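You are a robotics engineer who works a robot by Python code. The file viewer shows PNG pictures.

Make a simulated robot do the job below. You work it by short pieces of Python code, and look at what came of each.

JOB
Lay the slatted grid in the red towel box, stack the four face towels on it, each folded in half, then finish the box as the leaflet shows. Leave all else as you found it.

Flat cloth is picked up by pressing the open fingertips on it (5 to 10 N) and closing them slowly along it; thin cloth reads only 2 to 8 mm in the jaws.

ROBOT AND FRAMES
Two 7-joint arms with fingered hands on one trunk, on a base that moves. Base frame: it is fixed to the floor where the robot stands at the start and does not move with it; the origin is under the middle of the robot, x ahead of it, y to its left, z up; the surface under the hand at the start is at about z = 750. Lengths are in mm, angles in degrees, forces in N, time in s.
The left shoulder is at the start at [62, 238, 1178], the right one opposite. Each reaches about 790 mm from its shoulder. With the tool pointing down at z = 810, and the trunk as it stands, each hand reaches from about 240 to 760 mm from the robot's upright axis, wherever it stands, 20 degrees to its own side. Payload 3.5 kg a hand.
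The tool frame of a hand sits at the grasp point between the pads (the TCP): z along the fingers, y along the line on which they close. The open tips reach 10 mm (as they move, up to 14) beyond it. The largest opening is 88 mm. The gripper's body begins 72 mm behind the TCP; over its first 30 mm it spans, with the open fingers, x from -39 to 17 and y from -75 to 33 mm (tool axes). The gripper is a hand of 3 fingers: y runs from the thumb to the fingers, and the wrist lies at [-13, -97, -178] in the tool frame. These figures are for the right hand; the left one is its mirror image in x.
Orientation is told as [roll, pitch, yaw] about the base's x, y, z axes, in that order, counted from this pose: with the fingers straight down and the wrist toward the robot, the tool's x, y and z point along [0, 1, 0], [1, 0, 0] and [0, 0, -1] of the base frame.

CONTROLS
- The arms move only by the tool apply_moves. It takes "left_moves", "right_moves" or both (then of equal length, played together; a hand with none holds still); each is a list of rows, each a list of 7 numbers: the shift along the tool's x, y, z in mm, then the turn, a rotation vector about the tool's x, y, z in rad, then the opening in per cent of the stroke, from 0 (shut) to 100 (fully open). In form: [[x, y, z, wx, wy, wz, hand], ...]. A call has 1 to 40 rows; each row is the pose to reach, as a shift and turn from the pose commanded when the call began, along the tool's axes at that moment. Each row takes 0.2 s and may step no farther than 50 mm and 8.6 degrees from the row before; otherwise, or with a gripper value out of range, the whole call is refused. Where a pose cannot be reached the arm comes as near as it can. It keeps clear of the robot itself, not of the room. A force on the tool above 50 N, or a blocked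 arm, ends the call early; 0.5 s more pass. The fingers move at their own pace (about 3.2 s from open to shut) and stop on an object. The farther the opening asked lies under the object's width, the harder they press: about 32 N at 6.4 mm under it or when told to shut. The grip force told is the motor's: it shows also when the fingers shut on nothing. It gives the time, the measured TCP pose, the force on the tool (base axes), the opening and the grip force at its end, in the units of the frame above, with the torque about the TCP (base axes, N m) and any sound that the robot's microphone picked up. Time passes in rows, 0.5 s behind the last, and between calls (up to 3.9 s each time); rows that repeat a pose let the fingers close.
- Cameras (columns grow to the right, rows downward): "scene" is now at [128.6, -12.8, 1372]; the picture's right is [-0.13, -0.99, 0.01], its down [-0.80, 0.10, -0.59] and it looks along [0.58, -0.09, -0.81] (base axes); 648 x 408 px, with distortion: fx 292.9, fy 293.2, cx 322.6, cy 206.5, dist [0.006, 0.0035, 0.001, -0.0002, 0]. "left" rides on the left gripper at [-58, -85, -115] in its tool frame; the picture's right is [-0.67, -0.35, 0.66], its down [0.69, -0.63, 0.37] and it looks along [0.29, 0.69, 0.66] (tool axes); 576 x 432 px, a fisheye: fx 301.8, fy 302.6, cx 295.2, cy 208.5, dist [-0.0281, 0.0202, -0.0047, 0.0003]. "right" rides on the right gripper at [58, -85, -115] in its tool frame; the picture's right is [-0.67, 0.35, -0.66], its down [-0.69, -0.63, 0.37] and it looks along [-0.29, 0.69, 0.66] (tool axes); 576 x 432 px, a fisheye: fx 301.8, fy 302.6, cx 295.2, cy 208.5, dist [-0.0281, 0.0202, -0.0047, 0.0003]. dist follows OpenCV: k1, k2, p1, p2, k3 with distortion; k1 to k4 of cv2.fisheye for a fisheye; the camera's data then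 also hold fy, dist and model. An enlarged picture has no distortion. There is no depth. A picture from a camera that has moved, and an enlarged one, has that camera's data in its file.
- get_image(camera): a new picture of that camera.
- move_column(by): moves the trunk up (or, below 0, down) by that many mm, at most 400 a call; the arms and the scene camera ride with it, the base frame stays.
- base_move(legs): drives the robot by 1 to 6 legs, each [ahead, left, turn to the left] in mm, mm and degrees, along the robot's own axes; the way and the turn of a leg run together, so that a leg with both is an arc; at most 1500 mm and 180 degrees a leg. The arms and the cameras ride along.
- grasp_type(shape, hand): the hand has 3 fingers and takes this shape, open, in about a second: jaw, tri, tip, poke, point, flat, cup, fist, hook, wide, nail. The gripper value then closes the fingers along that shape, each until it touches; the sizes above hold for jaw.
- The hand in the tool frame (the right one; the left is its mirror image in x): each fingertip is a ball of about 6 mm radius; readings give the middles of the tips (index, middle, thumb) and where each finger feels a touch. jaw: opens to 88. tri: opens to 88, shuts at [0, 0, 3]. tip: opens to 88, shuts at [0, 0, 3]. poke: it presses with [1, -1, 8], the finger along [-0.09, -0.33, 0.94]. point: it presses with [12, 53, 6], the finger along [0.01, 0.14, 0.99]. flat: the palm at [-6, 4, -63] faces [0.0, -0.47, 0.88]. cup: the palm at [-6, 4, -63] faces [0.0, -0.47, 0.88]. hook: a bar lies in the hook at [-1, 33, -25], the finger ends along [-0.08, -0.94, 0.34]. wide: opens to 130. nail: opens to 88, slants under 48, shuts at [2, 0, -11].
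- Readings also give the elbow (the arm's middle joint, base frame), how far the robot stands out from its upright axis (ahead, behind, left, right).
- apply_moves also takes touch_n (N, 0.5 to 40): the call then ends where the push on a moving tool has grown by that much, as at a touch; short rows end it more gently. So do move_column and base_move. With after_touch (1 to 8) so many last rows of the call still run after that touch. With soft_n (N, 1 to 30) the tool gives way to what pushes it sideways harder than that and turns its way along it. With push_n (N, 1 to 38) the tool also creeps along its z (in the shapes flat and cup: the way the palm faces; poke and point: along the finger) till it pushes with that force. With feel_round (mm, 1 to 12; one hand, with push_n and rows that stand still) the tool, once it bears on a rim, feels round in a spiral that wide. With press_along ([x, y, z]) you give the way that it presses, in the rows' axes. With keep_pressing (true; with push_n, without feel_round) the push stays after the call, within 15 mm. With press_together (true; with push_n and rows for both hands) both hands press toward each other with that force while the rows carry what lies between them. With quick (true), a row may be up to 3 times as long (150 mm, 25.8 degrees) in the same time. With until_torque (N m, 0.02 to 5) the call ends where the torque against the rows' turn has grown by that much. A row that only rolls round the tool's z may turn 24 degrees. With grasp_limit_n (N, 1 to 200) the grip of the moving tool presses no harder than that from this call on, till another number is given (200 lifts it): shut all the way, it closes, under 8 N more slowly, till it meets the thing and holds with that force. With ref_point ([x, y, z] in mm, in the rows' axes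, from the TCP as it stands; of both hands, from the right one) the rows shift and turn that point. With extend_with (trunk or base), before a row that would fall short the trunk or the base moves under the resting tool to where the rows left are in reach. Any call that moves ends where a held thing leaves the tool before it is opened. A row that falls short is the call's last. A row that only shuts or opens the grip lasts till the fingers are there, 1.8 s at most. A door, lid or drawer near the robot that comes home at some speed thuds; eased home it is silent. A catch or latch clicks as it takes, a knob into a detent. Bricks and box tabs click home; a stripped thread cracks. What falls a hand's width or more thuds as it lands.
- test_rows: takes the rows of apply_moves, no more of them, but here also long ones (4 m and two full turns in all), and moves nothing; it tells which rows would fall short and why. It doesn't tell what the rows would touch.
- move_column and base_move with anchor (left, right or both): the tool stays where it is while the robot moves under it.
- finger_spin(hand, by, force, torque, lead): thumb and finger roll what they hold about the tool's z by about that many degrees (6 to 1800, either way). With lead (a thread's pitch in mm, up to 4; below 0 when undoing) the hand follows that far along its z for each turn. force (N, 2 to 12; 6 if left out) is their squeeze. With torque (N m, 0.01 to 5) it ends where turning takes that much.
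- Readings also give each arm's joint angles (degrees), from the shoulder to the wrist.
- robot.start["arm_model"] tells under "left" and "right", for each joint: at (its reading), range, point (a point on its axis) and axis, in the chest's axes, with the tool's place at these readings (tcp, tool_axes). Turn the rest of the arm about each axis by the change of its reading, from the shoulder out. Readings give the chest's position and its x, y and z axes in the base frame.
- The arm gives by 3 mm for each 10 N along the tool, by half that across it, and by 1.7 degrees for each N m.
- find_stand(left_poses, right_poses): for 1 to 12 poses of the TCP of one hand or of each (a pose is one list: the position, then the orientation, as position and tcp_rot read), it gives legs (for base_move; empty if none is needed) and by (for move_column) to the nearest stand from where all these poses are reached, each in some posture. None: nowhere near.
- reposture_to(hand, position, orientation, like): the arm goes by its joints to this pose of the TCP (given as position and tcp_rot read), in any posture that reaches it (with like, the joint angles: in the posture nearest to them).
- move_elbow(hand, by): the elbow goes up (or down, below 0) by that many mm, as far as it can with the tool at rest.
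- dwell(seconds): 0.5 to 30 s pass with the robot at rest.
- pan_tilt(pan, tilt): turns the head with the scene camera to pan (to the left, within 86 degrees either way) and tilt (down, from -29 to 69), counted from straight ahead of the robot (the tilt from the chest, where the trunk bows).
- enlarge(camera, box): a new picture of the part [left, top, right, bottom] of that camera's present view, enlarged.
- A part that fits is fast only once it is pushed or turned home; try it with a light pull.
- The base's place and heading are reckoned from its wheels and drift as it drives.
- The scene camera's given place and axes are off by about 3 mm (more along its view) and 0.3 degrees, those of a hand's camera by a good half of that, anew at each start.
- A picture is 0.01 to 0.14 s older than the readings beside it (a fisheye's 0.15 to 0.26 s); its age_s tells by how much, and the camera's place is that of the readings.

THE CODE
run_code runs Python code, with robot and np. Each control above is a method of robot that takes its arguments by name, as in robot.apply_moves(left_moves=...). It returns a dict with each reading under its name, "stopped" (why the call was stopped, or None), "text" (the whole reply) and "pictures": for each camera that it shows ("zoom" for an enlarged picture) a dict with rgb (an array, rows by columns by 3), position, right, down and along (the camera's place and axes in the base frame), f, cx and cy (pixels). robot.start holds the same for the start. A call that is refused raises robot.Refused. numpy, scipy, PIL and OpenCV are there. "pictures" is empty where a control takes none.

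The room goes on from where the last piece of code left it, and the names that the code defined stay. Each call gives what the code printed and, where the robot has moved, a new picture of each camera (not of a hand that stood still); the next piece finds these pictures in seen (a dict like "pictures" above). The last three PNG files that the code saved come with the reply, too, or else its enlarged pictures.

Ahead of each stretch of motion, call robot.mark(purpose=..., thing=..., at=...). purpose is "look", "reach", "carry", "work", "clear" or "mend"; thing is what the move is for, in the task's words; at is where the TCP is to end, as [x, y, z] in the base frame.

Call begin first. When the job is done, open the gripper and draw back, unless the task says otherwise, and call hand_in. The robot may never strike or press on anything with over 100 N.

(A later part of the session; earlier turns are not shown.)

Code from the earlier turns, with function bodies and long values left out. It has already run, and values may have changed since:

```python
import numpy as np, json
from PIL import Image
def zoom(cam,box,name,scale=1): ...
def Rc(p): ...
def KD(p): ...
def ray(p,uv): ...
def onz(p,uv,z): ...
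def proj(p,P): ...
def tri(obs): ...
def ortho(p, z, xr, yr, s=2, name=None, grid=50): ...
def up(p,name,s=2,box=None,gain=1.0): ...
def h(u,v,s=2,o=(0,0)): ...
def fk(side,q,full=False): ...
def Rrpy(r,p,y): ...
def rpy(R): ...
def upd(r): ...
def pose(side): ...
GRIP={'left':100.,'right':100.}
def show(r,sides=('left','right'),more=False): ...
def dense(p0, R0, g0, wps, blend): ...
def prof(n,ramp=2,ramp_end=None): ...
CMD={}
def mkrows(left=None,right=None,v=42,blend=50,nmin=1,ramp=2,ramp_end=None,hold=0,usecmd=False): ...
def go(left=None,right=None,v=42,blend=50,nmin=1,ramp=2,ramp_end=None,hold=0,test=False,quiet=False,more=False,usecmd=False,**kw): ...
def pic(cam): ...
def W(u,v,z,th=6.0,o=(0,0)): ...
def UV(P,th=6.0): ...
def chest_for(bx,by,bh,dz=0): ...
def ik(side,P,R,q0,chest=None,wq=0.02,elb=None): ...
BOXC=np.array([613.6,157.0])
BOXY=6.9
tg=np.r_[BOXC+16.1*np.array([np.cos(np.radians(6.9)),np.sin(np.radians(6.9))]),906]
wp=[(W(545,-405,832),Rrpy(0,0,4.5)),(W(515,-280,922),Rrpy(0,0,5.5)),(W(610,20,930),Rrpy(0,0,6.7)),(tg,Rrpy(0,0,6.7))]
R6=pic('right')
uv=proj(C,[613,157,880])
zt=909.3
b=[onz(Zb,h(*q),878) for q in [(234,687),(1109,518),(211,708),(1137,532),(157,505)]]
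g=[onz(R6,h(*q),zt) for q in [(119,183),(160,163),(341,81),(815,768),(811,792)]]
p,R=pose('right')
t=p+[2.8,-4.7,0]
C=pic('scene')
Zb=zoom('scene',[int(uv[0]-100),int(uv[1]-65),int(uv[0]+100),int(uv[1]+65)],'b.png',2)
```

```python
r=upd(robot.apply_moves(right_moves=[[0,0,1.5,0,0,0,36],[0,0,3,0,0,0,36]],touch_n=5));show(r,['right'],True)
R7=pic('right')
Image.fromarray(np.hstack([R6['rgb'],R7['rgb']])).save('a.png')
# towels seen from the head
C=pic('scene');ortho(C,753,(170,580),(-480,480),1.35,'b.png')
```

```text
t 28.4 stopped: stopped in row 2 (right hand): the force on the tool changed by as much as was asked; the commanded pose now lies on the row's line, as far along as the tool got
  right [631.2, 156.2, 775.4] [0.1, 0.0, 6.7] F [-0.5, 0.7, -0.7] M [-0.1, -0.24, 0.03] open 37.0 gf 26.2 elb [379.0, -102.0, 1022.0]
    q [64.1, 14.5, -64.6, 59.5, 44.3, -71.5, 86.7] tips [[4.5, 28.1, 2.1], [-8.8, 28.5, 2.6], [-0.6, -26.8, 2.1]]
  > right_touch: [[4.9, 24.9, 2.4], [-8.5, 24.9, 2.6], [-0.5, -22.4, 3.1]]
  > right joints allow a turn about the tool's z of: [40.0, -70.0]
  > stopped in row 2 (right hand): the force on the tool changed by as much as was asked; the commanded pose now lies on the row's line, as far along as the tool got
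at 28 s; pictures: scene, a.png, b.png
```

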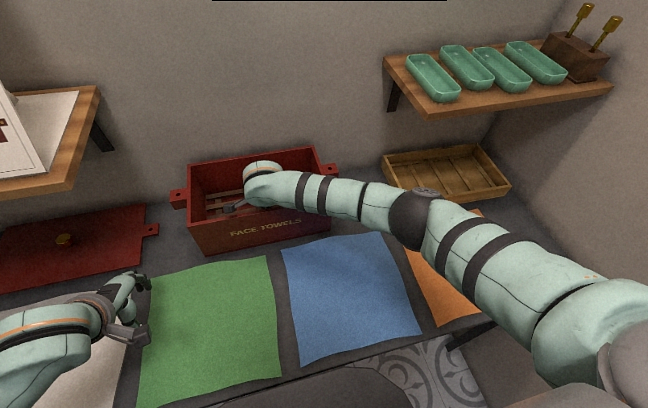

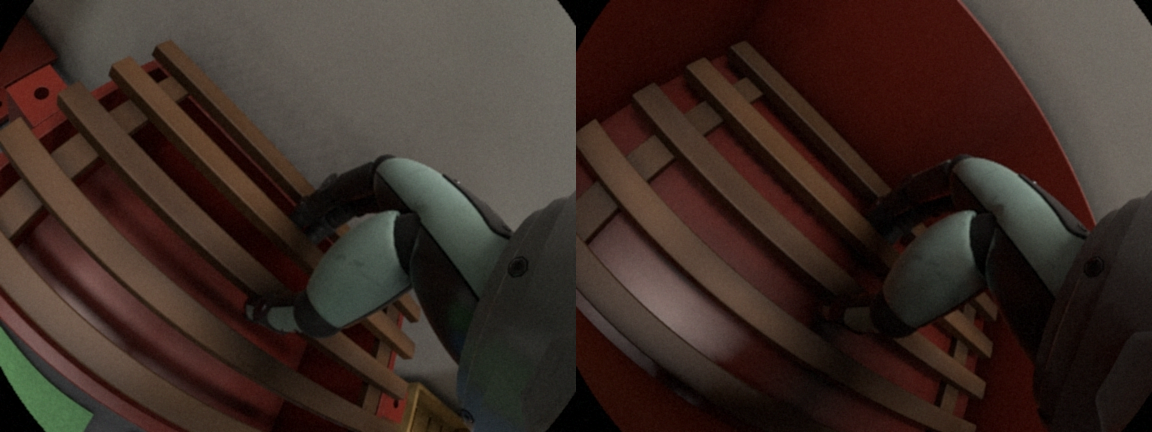

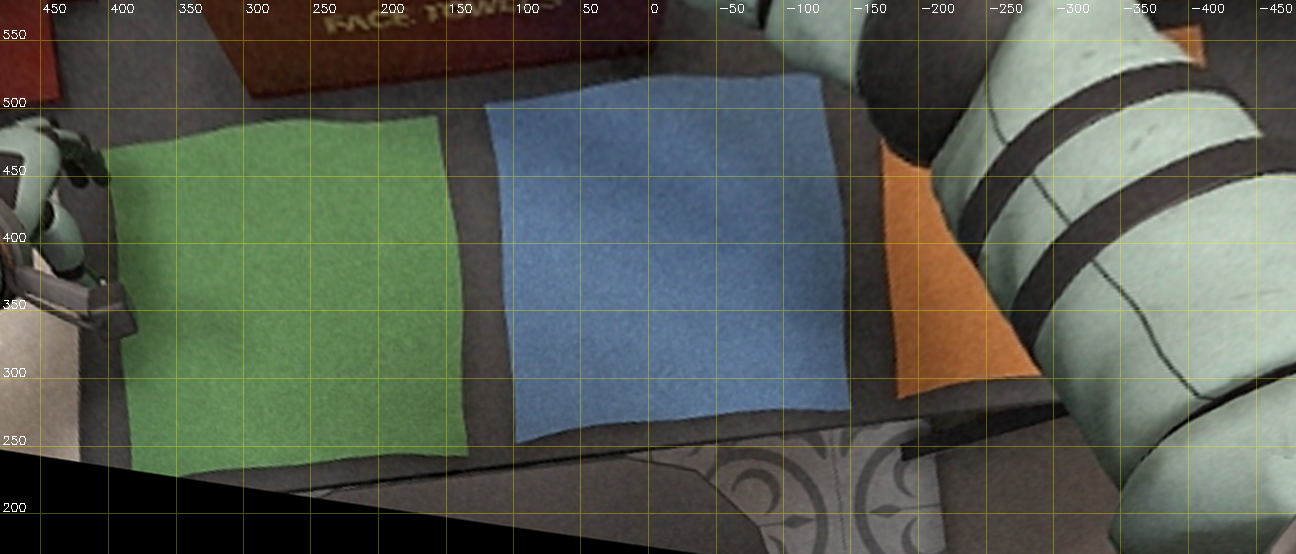

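```python
def go(left=None,right=None,v=42,blend=50,nmin=1,ramp=2,ramp_end=None,hold=0,test=False,quiet=False,more=False,usecmd=False,pre=None,**kw):
    G0=dict(GRIP)
    if pre:
        for s,g in pre.items(): GRIP[s]=g[-1]
    rows,ends=mkrows(left,right,v,blend,nmin,ramp,ramp_end,hold,usecmd)
    GRIP.update(G0)
    if pre:
        n=max(len(g) for g in pre.values())
        for k in rows:
            g=pre.get(k[:-6],[GRIP[k[:-6]]]*n); rows[k]=[[0,0,0,0,0,0,x] for x in g]+rows[k]
    if test:
        print(len(list(rows.values())[0]),'rows:',robot.test_rows(**rows)['text']); return
    r=upd(robot.apply_moves(**rows,**kw))
    for k,x in rows.items(): GRIP[k[:-6]]=x[-1][6]
    CMD.update(ends)
    if not quiet: show(r,[k[:-6] for k in rows],more)
    return r
L2=pic('left')
ortho(L2,753,(200,560),(100,460),2.2,'a.png')
def uvec(y): return np.array([np.cos(np.radians(y)),np.sin(np.radians(y)),0]),np.array([-np.sin(np.radians(y)),np.cos(np.radians(y)),0])
cg=np.array([361.5,270,0]);a,l=uvec(5)
p,R=pose('right')
wr=[(p+[0,0,135],None,57),(cg-88*l+[130,0,915],Rrpy(0,0,5)),(cg-88*l+[0,0,810],),(cg-88*l+[0,0,769],None,60)]
wl=[(cg+88*l+[0,0,800],Rrpy(0,0,5),60),(cg+88*l+[0,0,769],)]
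go(right=wr,left=wl,pre={'right':[48,57,57]},test=True)
Zg=zoom('scene',[130,245,300,408],'b.png',2)
```

```text
16 rows: every row is in reach
left fingertips at the last pose, as now bent (base frame): [[390.0, 354.0, 766.0], [390.0, 368.0, 766.0], [316.0, 353.0, 766.0]]
right fingertips at the last pose, as now bent (base frame): [[396.0, 188.0, 764.0], [399.0, 174.0, 764.0], [343.0, 179.0, 763.0]]
at 28 s; pictures: scene, a.png, b.png
```

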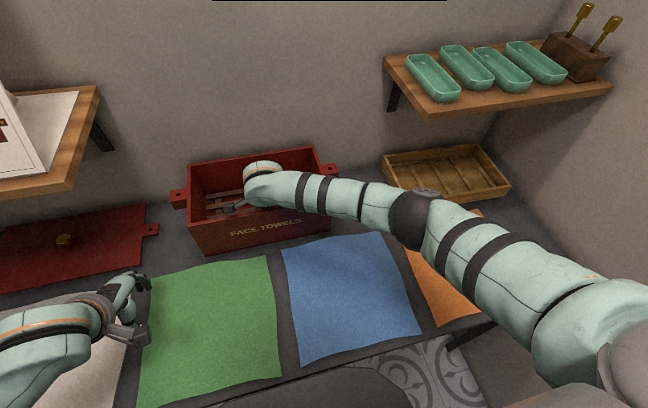

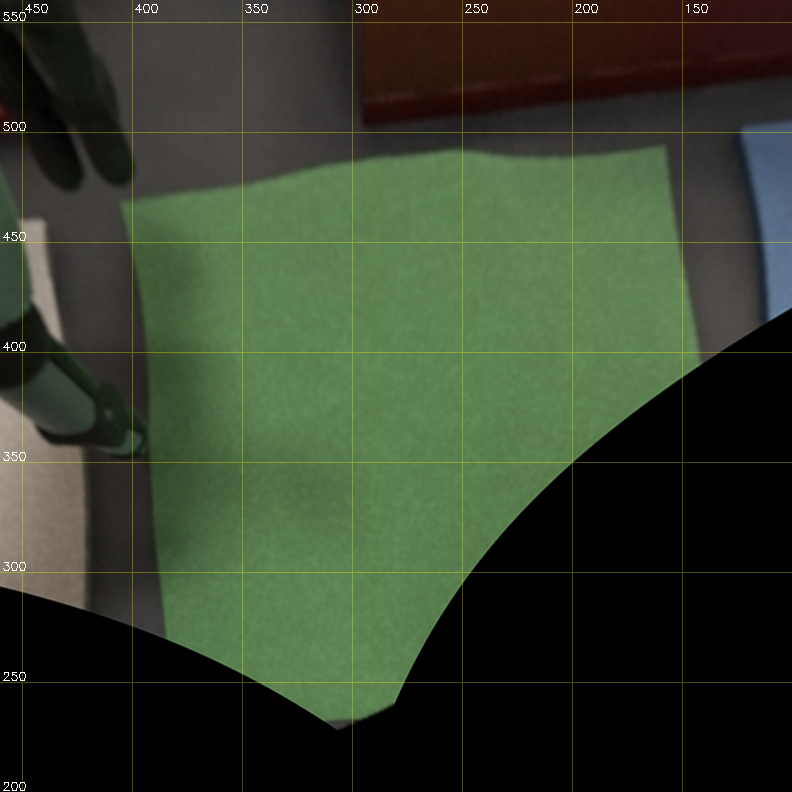

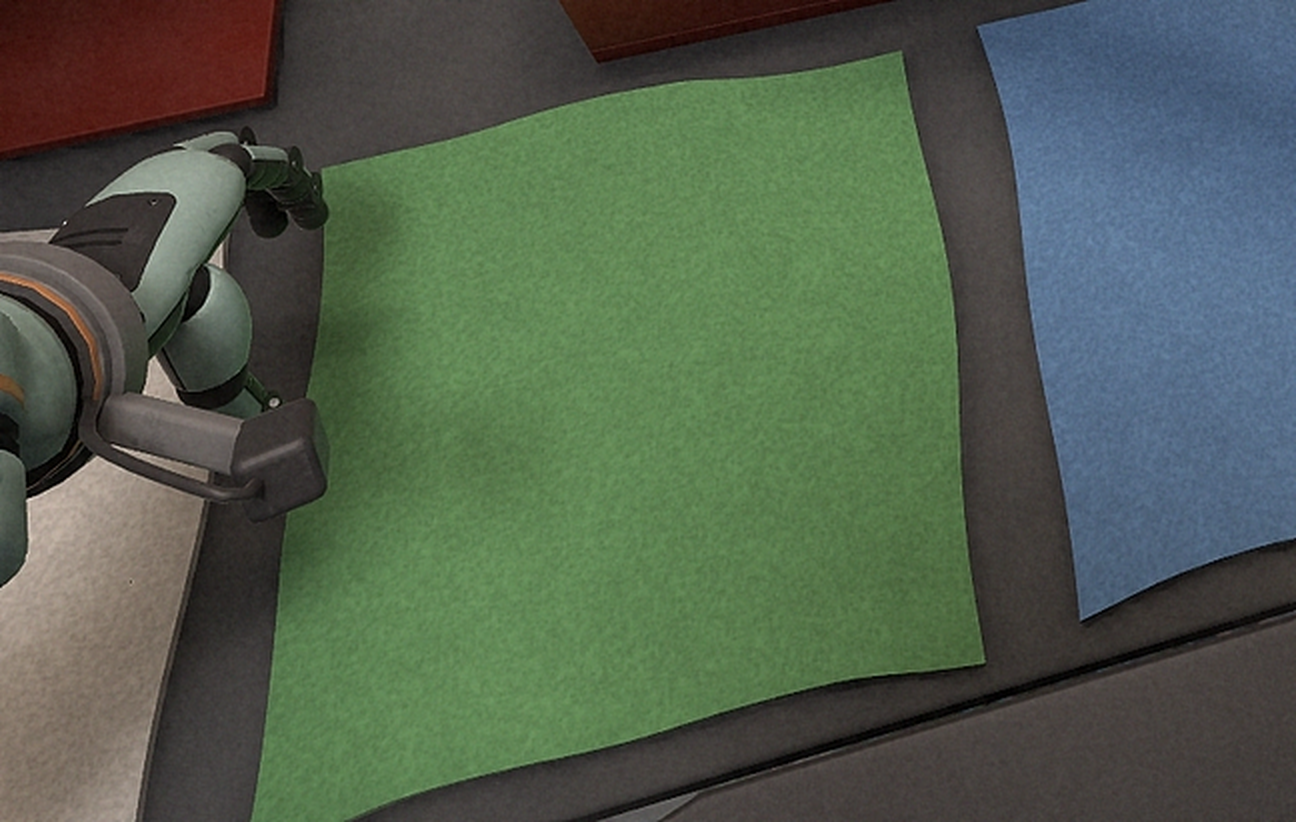

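```python
cg=np.array([359.5,270.5,0]);a,l=uvec(5)
p,R=pose('right')
robot.mark(purpose='clear',thing='slatted grid',at=list(p+[0,0,135]))
r=go(right=[(p+[0,0,70],None,57)],pre={'right':[46,57,57]},v=30,ramp=2,ramp_end=0,quiet=True)
R8=pic('right')
robot.mark(purpose='reach',thing='green face towel',at=list(cg-88*l+[0,0,762]))
wr=[(p+[0,0,142],None,57),(cg-88*l+[120,0,918],Rrpy(0,0,5)),(cg-88*l+[0,0,810],),(cg-88*l+[0,0,768],None,60)]
wl=[(cg+88*l+[0,0,800],Rrpy(0,0,5),60),(cg+88*l+[0,0,768],)]
r=go(right=wr,left=wl,more=True,hold=1,blend=40)
up(R8,'a.png',1.5,gain=1.5)
```

```text
t 34.8 stopped: None
  left [351.7, 356.8, 768.3] [-0.1, 0.1, 5.2] F [1.2, -2.4, -1.1] M [0.48, 0.25, 0.3] open 53.2 gf 0.0 elb [27.0, 537.0, 944.1]
    q [0.8, 44.9, -31.8, 129.6, 29.6, -83.7, 74.1] tips [[-4.9, 32.4, 3.2], [8.6, 31.9, 3.2], [-0.2, -33.7, 3.2]]
  right [367.5, 182.3, 767.4] [0.0, 0.0, 5.1] F [0.5, 1.6, -2.0] M [-0.15, 0.01, 0.22] open 51.8 gf 0.0 elb [331.0, -121.0, 959.0]
    q [51.0, 13.5, -82.2, 105.1, 49.0, -121.4, 139.6] tips [[5.4, 32.4, 2.7], [-9.1, 31.5, 2.9], [0.5, -32.0, 2.2]]
  > left joints allow a turn about the tool's z of: [310.0, -60.0]
  > right joints allow a turn about the tool's z of: [40.0, -160.0]
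at 35 s; pictures: scene, right, left, a.png
```

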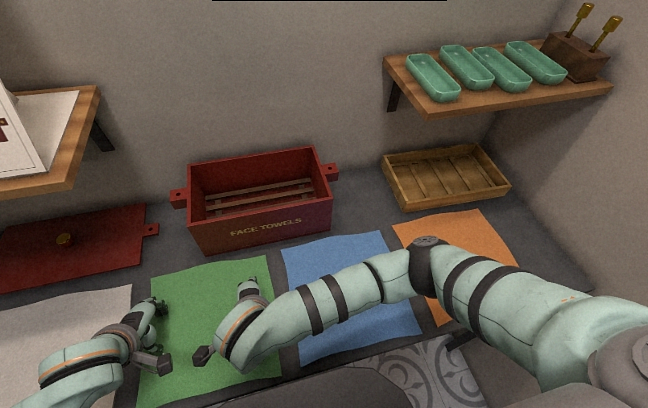

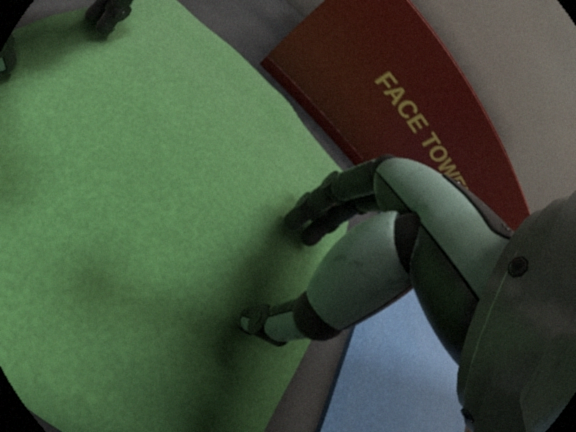

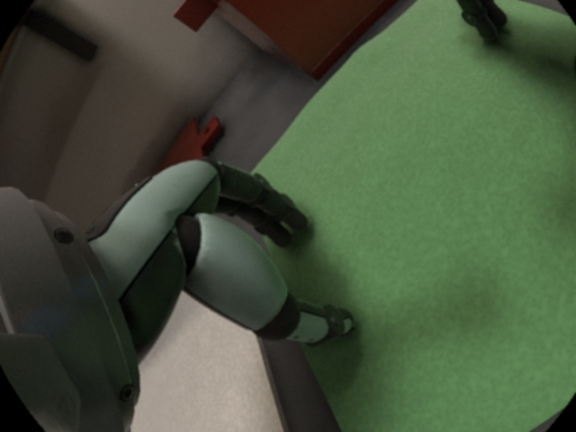

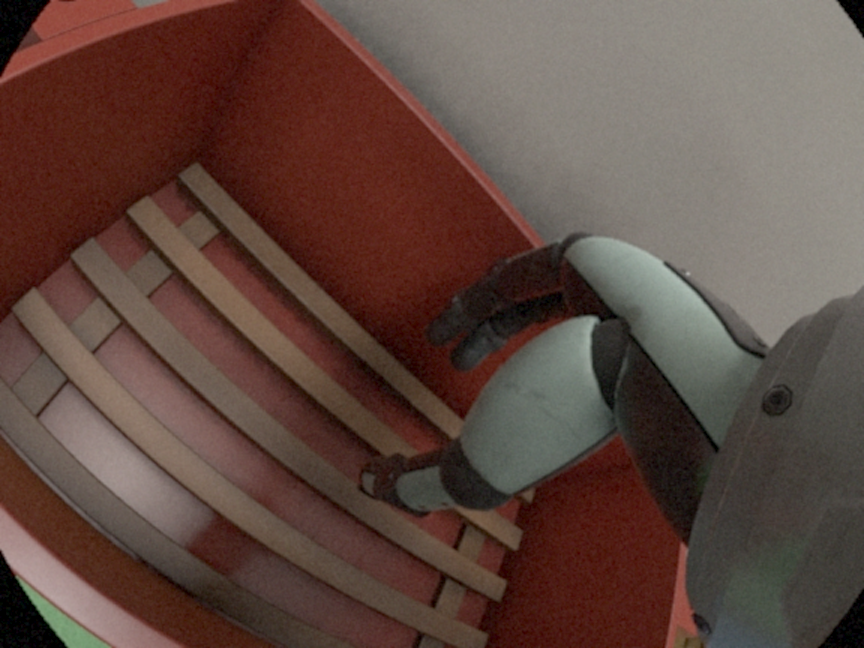

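```python
robot.mark(purpose='work',thing='green face towel',at=list(cg-88*l+[0,0,762]))
rows=[[0,0,0,0,0,0,60]]*5+[[0,0,0,0,0,0,g] for g in (55,50,45,40,35,30,25,20,15,10,5,0,0,0)]
r=upd(robot.apply_moves(left_moves=rows,right_moves=rows,push_n=7,grasp_limit_n=200));GRIP.update(left=0,right=0);show(r,more=True)
up(pic('right'),'a.png',2,gain=1.2);up(pic('left'),'b.png',2,gain=1.2)
Zg=zoom('scene',[110,245,300,408],'c.png',2)
```

```text
t 42.3 stopped: None
  left [353.5, 356.1, 761.5] [-0.1, -0.4, 5.1] F [5.6, -0.1, 8.4] M [0.19, 0.09, -0.14] open 6.2 gf 32.2 elb [26.0, 535.0, 942.0]
    q [0.6, 44.4, -32.3, 128.2, 27.8, -81.5, 73.5] tips [[-5.4, 9.8, 3.4], [10.6, 7.8, 2.1], [-0.2, -3.7, 0.4]]
  right [368.5, 182.6, 761.2] [0.2, -0.4, 5.1] F [4.2, -0.6, 8.2] M [0.24, 0.01, 0.39] open 8.6 gf 31.7 elb [330.0, -121.0, 957.0]
    q [50.7, 13.4, -82.8, 103.9, 47.1, -119.5, 139.0] tips [[5.3, 10.6, 2.7], [-9.2, 9.6, 1.7], [0.9, -3.0, 0.3]]
  > left joints allow a turn about the tool's z of: [310.0, -60.0]
  > right joints allow a turn about the tool's z of: [40.0, -160.0]
at 42 s; pictures: scene, right, left, a.png, b.png, c.png
```

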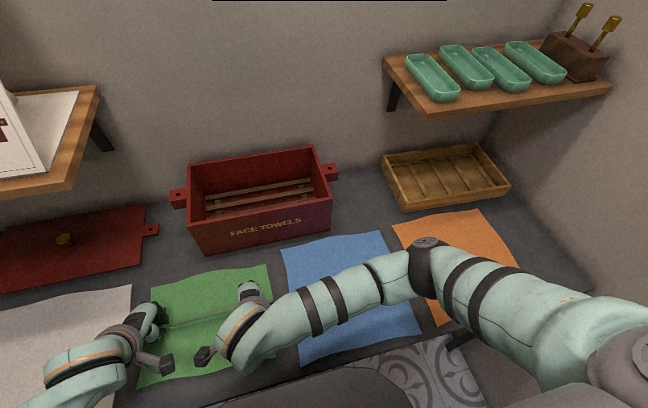

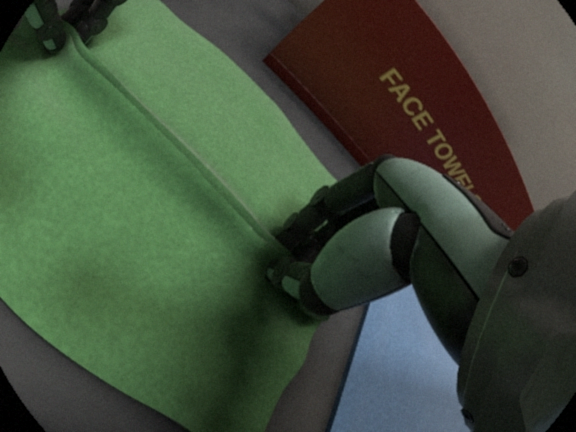

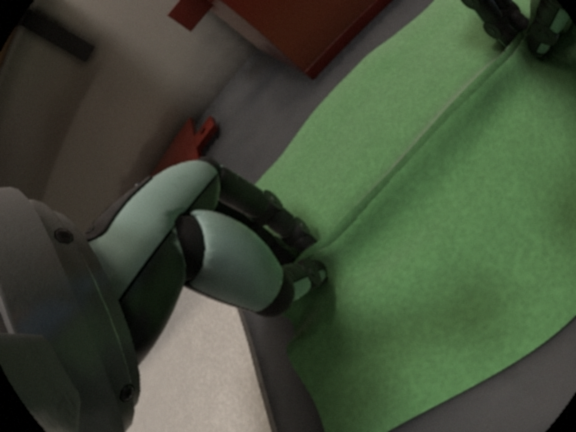

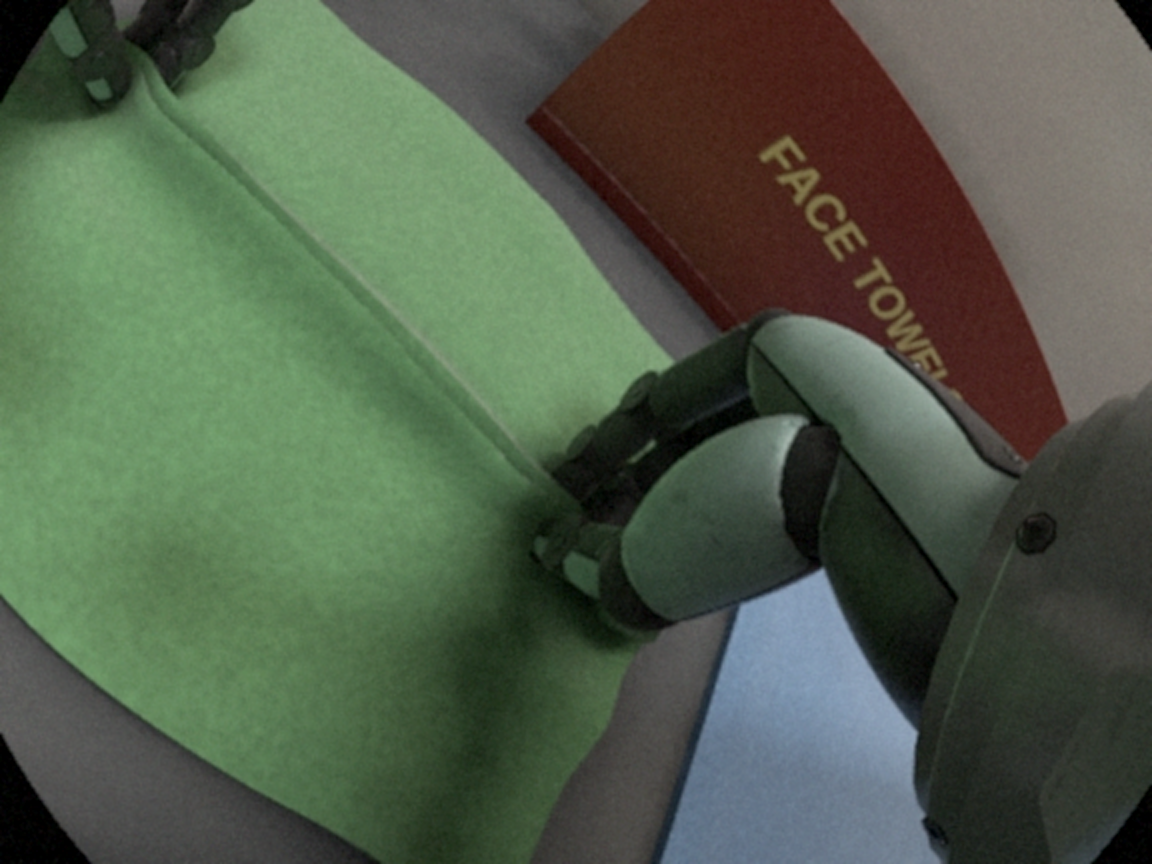

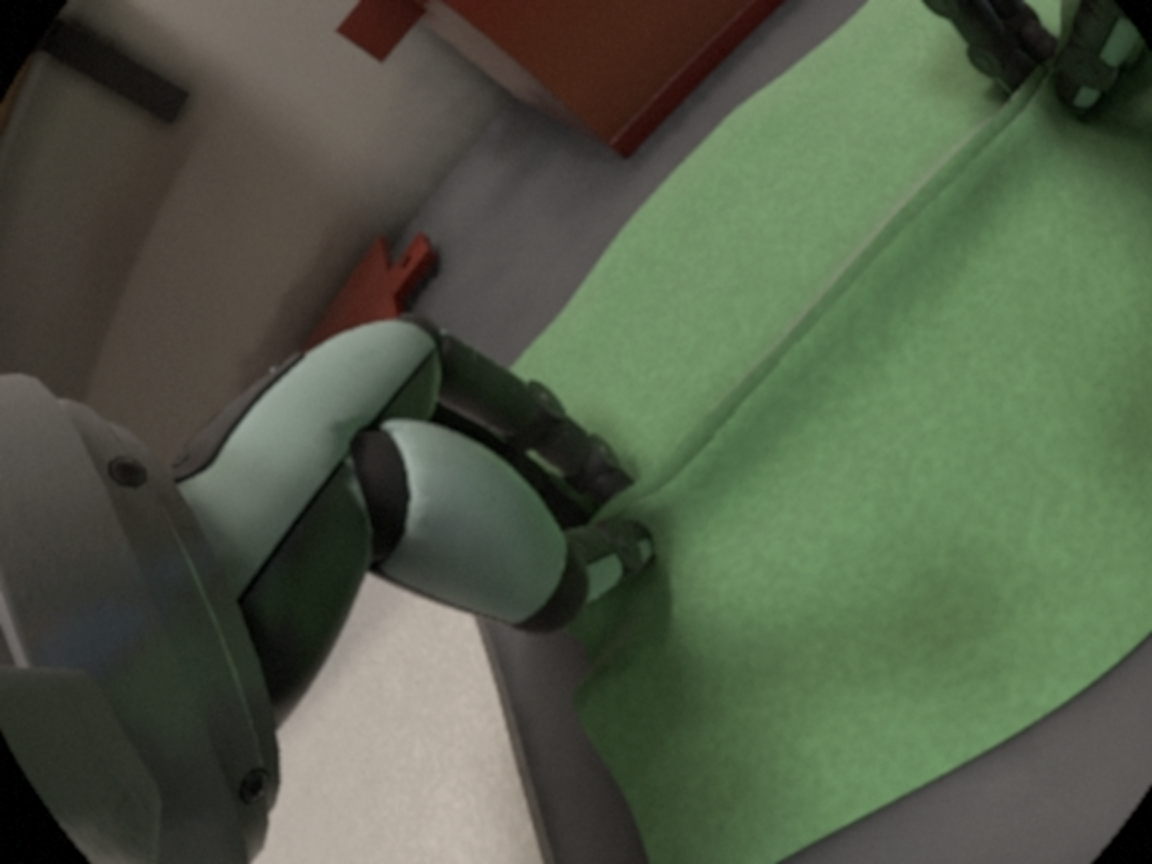

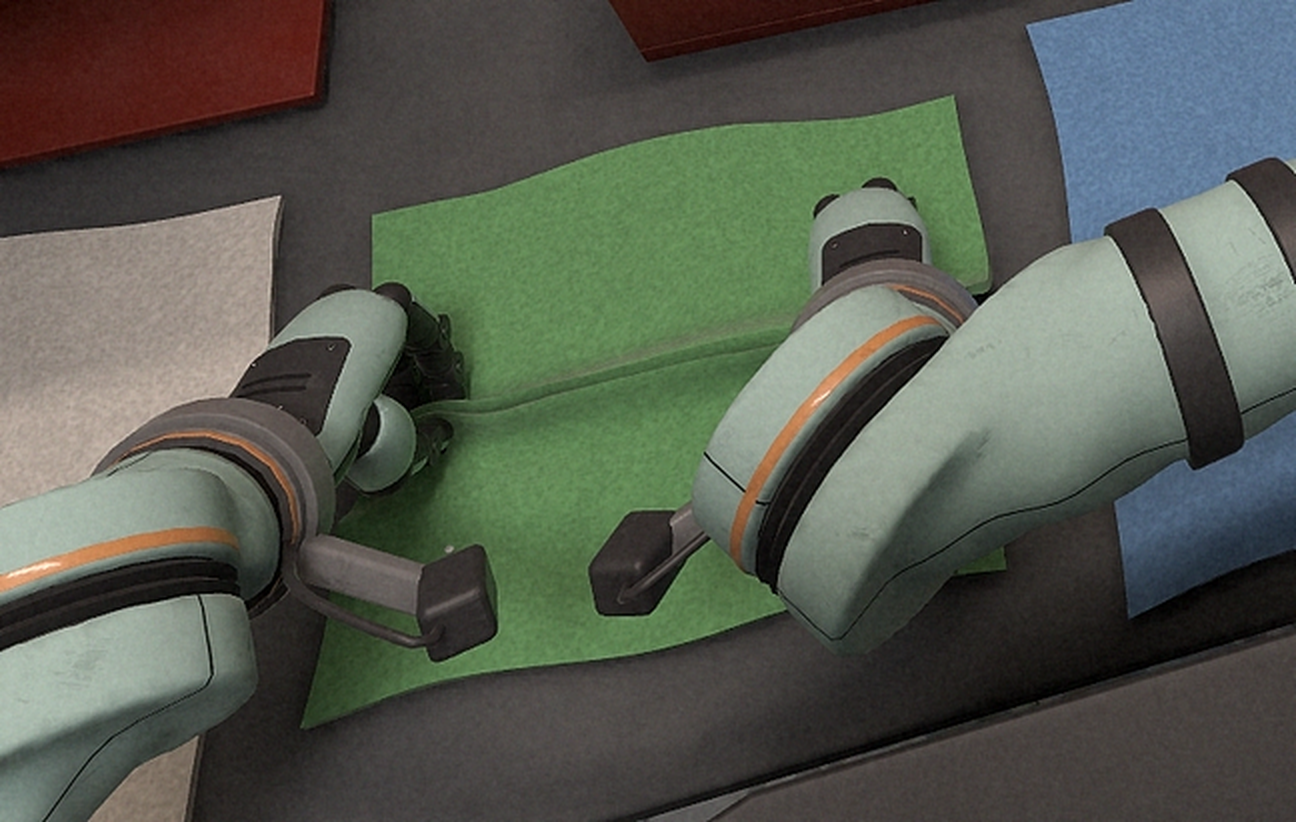

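```python
ortho(Zg,753,(200,520),(100,440),2.2,'c.png')
a,l=uvec(6.9);BC=np.r_[BOXC,0]
def pair(c,yaw=6.9,half=88,pitch=0):
    a,l=uvec(yaw);R=Rrpy(0,pitch,yaw);c=np.array(c,float)
    return (c+half*l,R),(c-half*l,R)
def gopair(cs,**kw):
    L=[];Rr=[]
    for c in cs:
        x,y=pair(*c[:4]); g=c[4] if len(c)>4 else None
        L.append(x+(g,));Rr.append(y+(g,))
    return go(left=L,right=Rr,**kw)
pl,_=pose('left');pr,_=pose('right');c0=(pl+pr)/2;hf=np.linalg.norm(pl-pr)/2;print(c0,hf)
robot.mark(purpose='carry',thing='green face towel',at=list(BC+45*a+[0,0,792]-88*l))
cs=[(c0+[5,0,70],5,hf),(c0+[75,-15,150],5.5,88)]
gopair(cs,v=28,test=True)
r=gopair(cs,v=28,more=True,hold=1)
up(pic('right'),'a.png',2,gain=1.2)
uv=proj(pic('scene'),c0+[75,-15,100]);Zg=zoom('scene',[int(uv[0]-120),int(uv[1]-80),int(uv[0]+120),int(uv[1]+80)],'b.png',2)
```

```text
[361.  269.4 761.4] 87.07373312314112
9 rows: every row is in reach
left fingertips at the last pose, as now bent (base frame): [[437.0, 338.0, 904.0], [434.0, 354.0, 905.0], [423.0, 341.0, 907.0]]
right fingertips at the last pose, as now bent (base frame): [[454.0, 173.0, 904.0], [455.0, 158.0, 905.0], [441.0, 168.0, 907.0]]
t 44.5 stopped: None
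  left [427.3, 342.1, 907.9] [0.0, 0.6, 5.1] F [-0.2, -1.4, -2.0] M [0.38, -0.18, -0.12] open 5.4 gf 32.3 elb [151.0, 527.0, 955.0]
    q [24.4, 40.7, -22.0, 133.6, 65.7, -120.7, 87.0] tips [[-5.7, 9.4, 2.8], [7.7, 6.9, 1.4], [-1.8, -4.7, 0.3]]
  right [444.0, 167.3, 907.2] [-0.3, 0.4, 5.6] F [-1.5, 1.6, -4.4] M [0.02, -0.32, 0.13] open 7.4 gf 31.8 elb [368.0, -128.0, 1001.0]
    q [58.1, 17.5, -59.2, 113.3, 72.8, -140.0, 134.0] tips [[3.6, 9.3, 3.1], [-7.9, 9.5, 1.9], [0.6, -3.9, 0.5]]
  > left joints allow a turn about the tool's z of: [310.0, -30.0]
  > right joints allow a turn about the tool's z of: [10.0, -330.0]
at 46 s; pictures: scene, right, left, c.png, a.png, b.png
```

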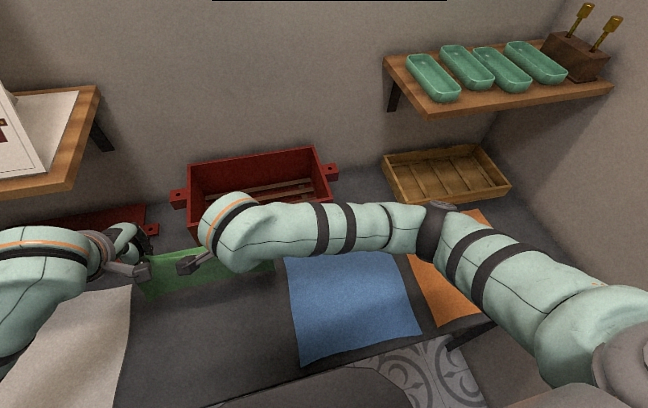

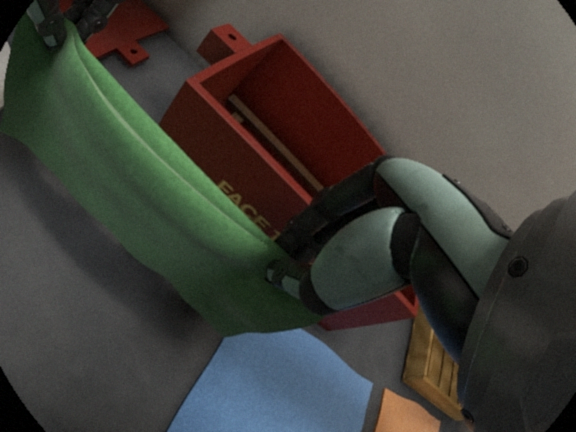

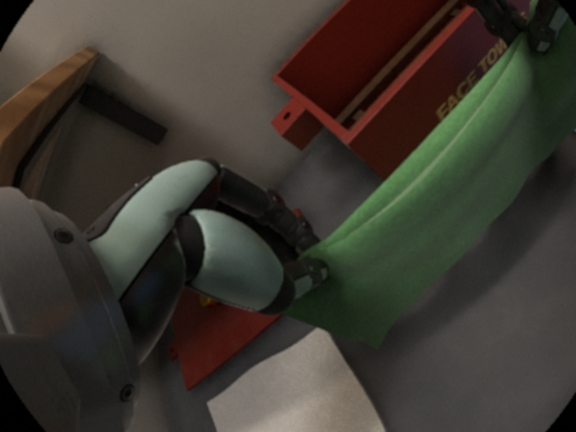

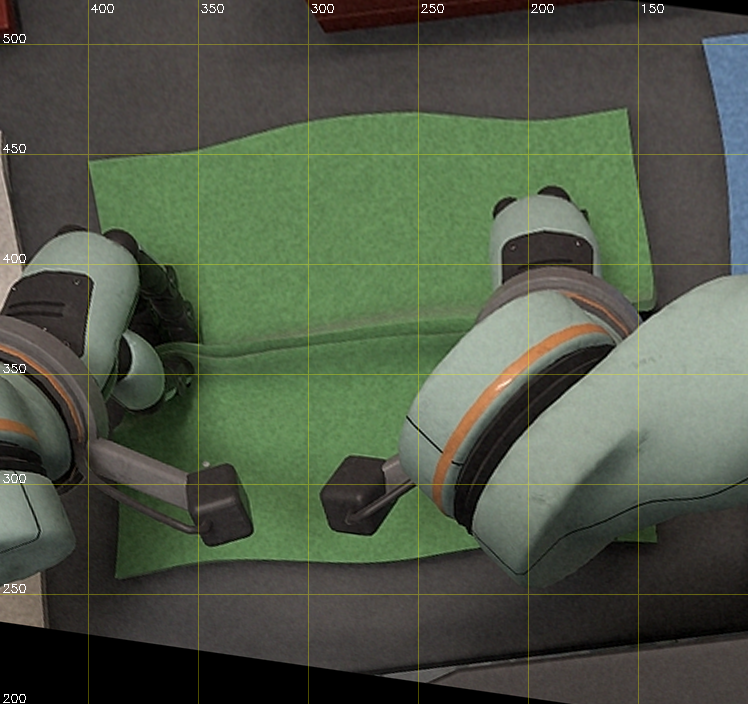

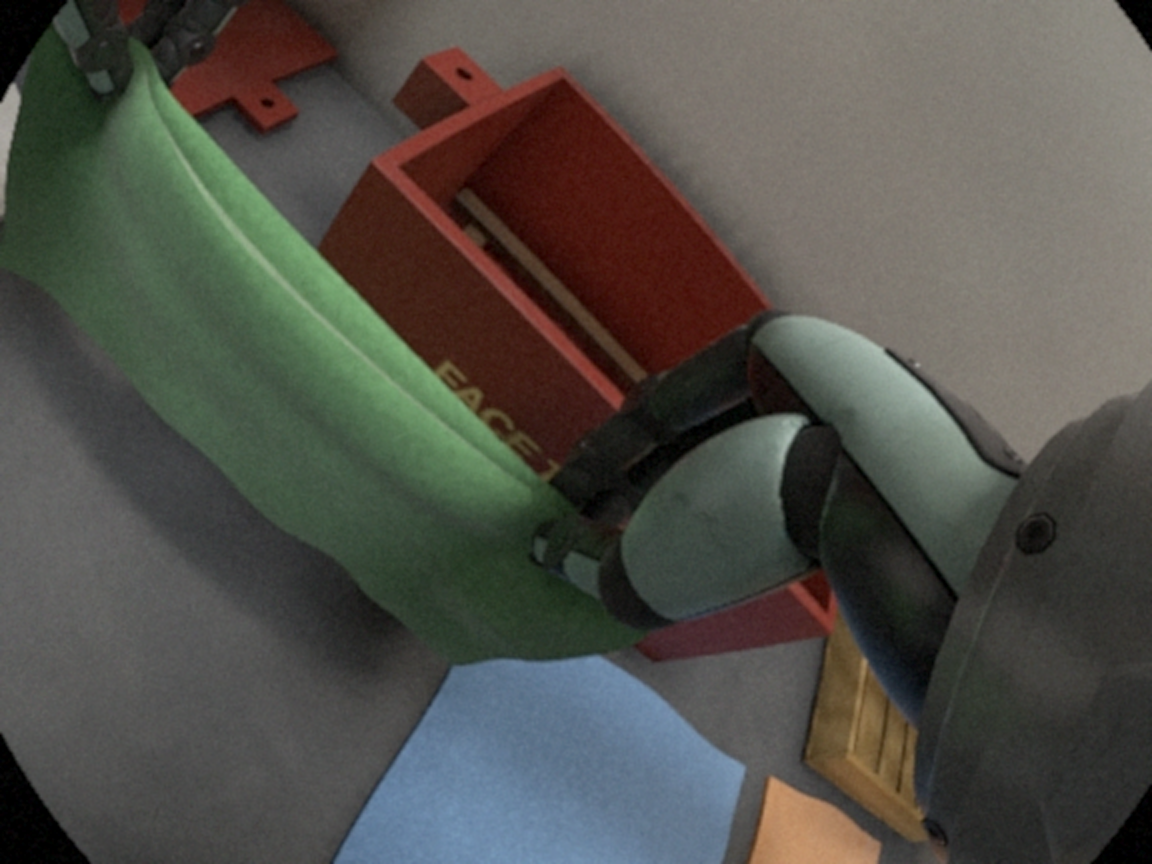

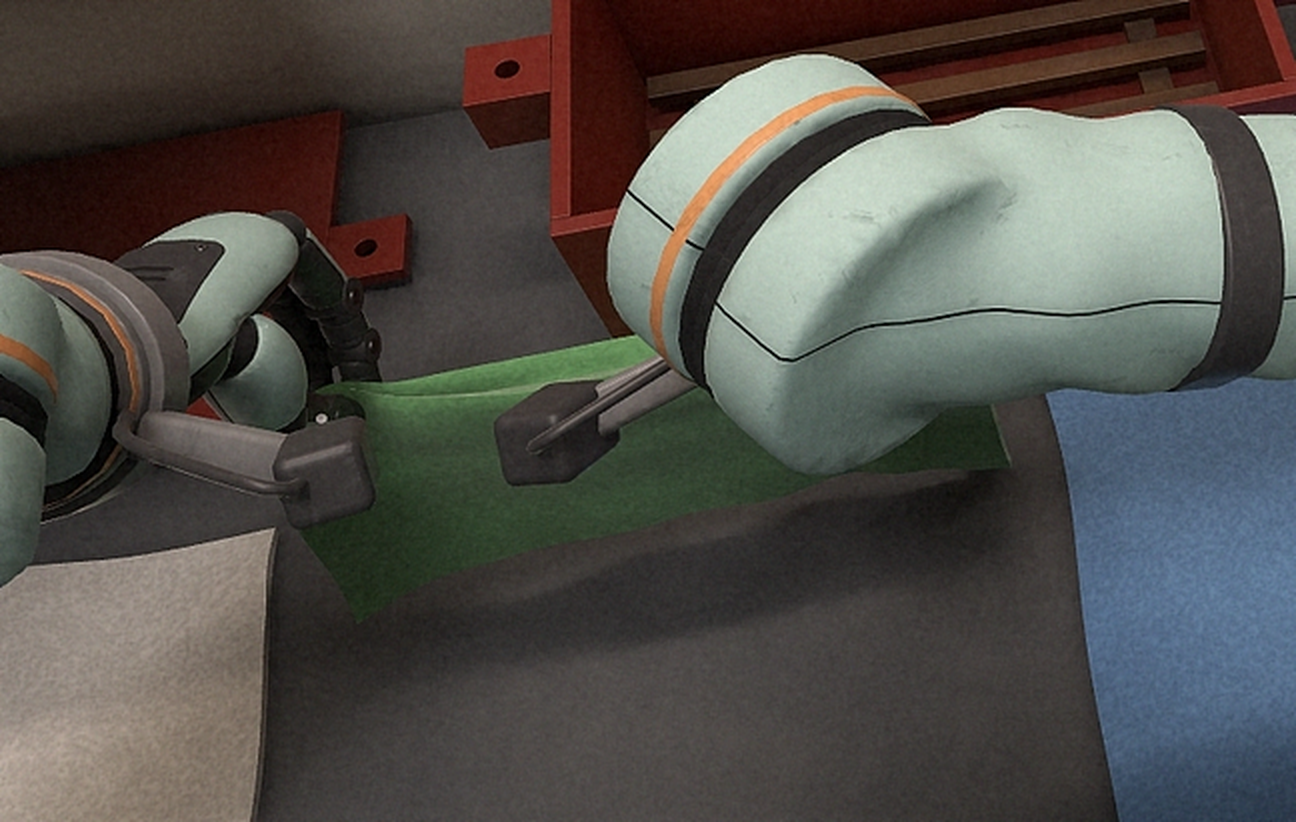

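```python
Rr_=pic('right');Ll_=pic('left')
X1=tri([(Zg,h(358,625)),(Ll_,(378,348))]);X2=tri([(Zg,h(1012,468)),(Rr_,h(452,664))])
print(X1,X2);print(UV([X1[0],X2[0],pose('left')[0],pose('right')[0]],6.9))
up(Ll_,'a.png',2,gain=1.4)
```

```text
(array([395.6, 375. , 797.3]), [0.2, 0.2]) (array([432.9, 128.9, 796.1]), [5.0, 5.0])
[[437.8 324.8 797.3]
 [445.3  76.  796.1]
 [465.3 288.3 907.9]
 [460.9 112.7 907.2]]
at 46 s; pictures: a.png
```

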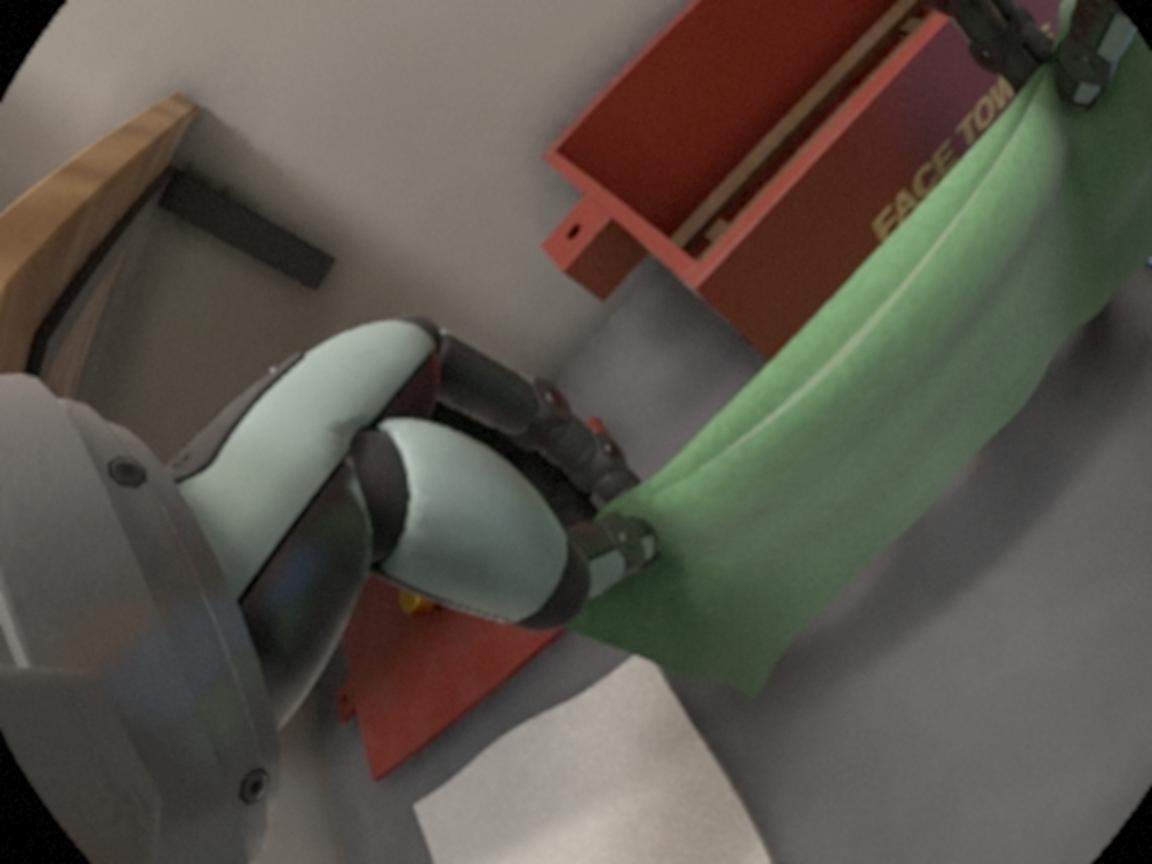

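```python
def B(u,v,z):
    a,l=uvec(BOXY); return np.r_[BOXC,z]+u*a+v*l
cs=[(B(-150,0,925),BOXY,88,0),(B(-53,0,918),BOXY,88,0),(B(5,0,826),BOXY,88,-2),(B(44,0,797),BOXY,88,-8)]
gopair(cs,v=22,blend=35,test=True)
r=gopair(cs,v=22,blend=35,more=True,hold=2)
up(pic('right'),'a.png',2,gain=1.5);up(pic('left'),'b.png',2,gain=1.5)
```

```text
19 rows: every row is in reach
left fingertips at the last pose, as now bent (base frame): [[657.0, 246.0, 795.0], [654.0, 260.0, 796.0], [644.0, 249.0, 797.0]]
right fingertips at the last pose, as now bent (base frame): [[678.0, 80.0, 796.0], [678.0, 68.0, 796.0], [664.0, 75.0, 797.0]]
t 51.1 stopped: None
  left [647.4, 249.9, 797.5] [0.2, -8.3, 7.1] F [-2.8, -1.5, -0.4] M [0.17, -0.16, -0.18] open 5.2 gf 31.7 elb [286.0, 409.0, 983.0]
    q [51.7, 20.1, -45.8, 70.2, 28.8, -70.6, 75.1] tips [[-5.7, 10.3, 3.1], [7.7, 6.9, 1.4], [-2.1, -3.5, -0.2]]
  right [667.7, 74.1, 797.1] [-0.1, -8.2, 6.6] F [-3.4, -0.3, -2.3] M [0.03, -0.28, 0.11] open 6.8 gf 31.5 elb [368.0, -173.0, 1005.0]
    q [55.8, 25.6, -55.3, 71.4, 33.9, -68.4, 81.2] tips [[5.6, 11.0, 3.3], [-7.9, 9.5, 1.9], [0.6, -3.9, 0.5]]
  > left_touch: [-, [7.6, 40.5, -24.8], -]
  > right_touch: [-, [-6.4, 41.0, -25.4], -]
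  > left joints allow a turn about the tool's z of: [80.0, -70.0]
  > right joints allow a turn about the tool's z of: [70.0, -40.0]
at 51 s; pictures: scene, right, left, a.png, b.png
```

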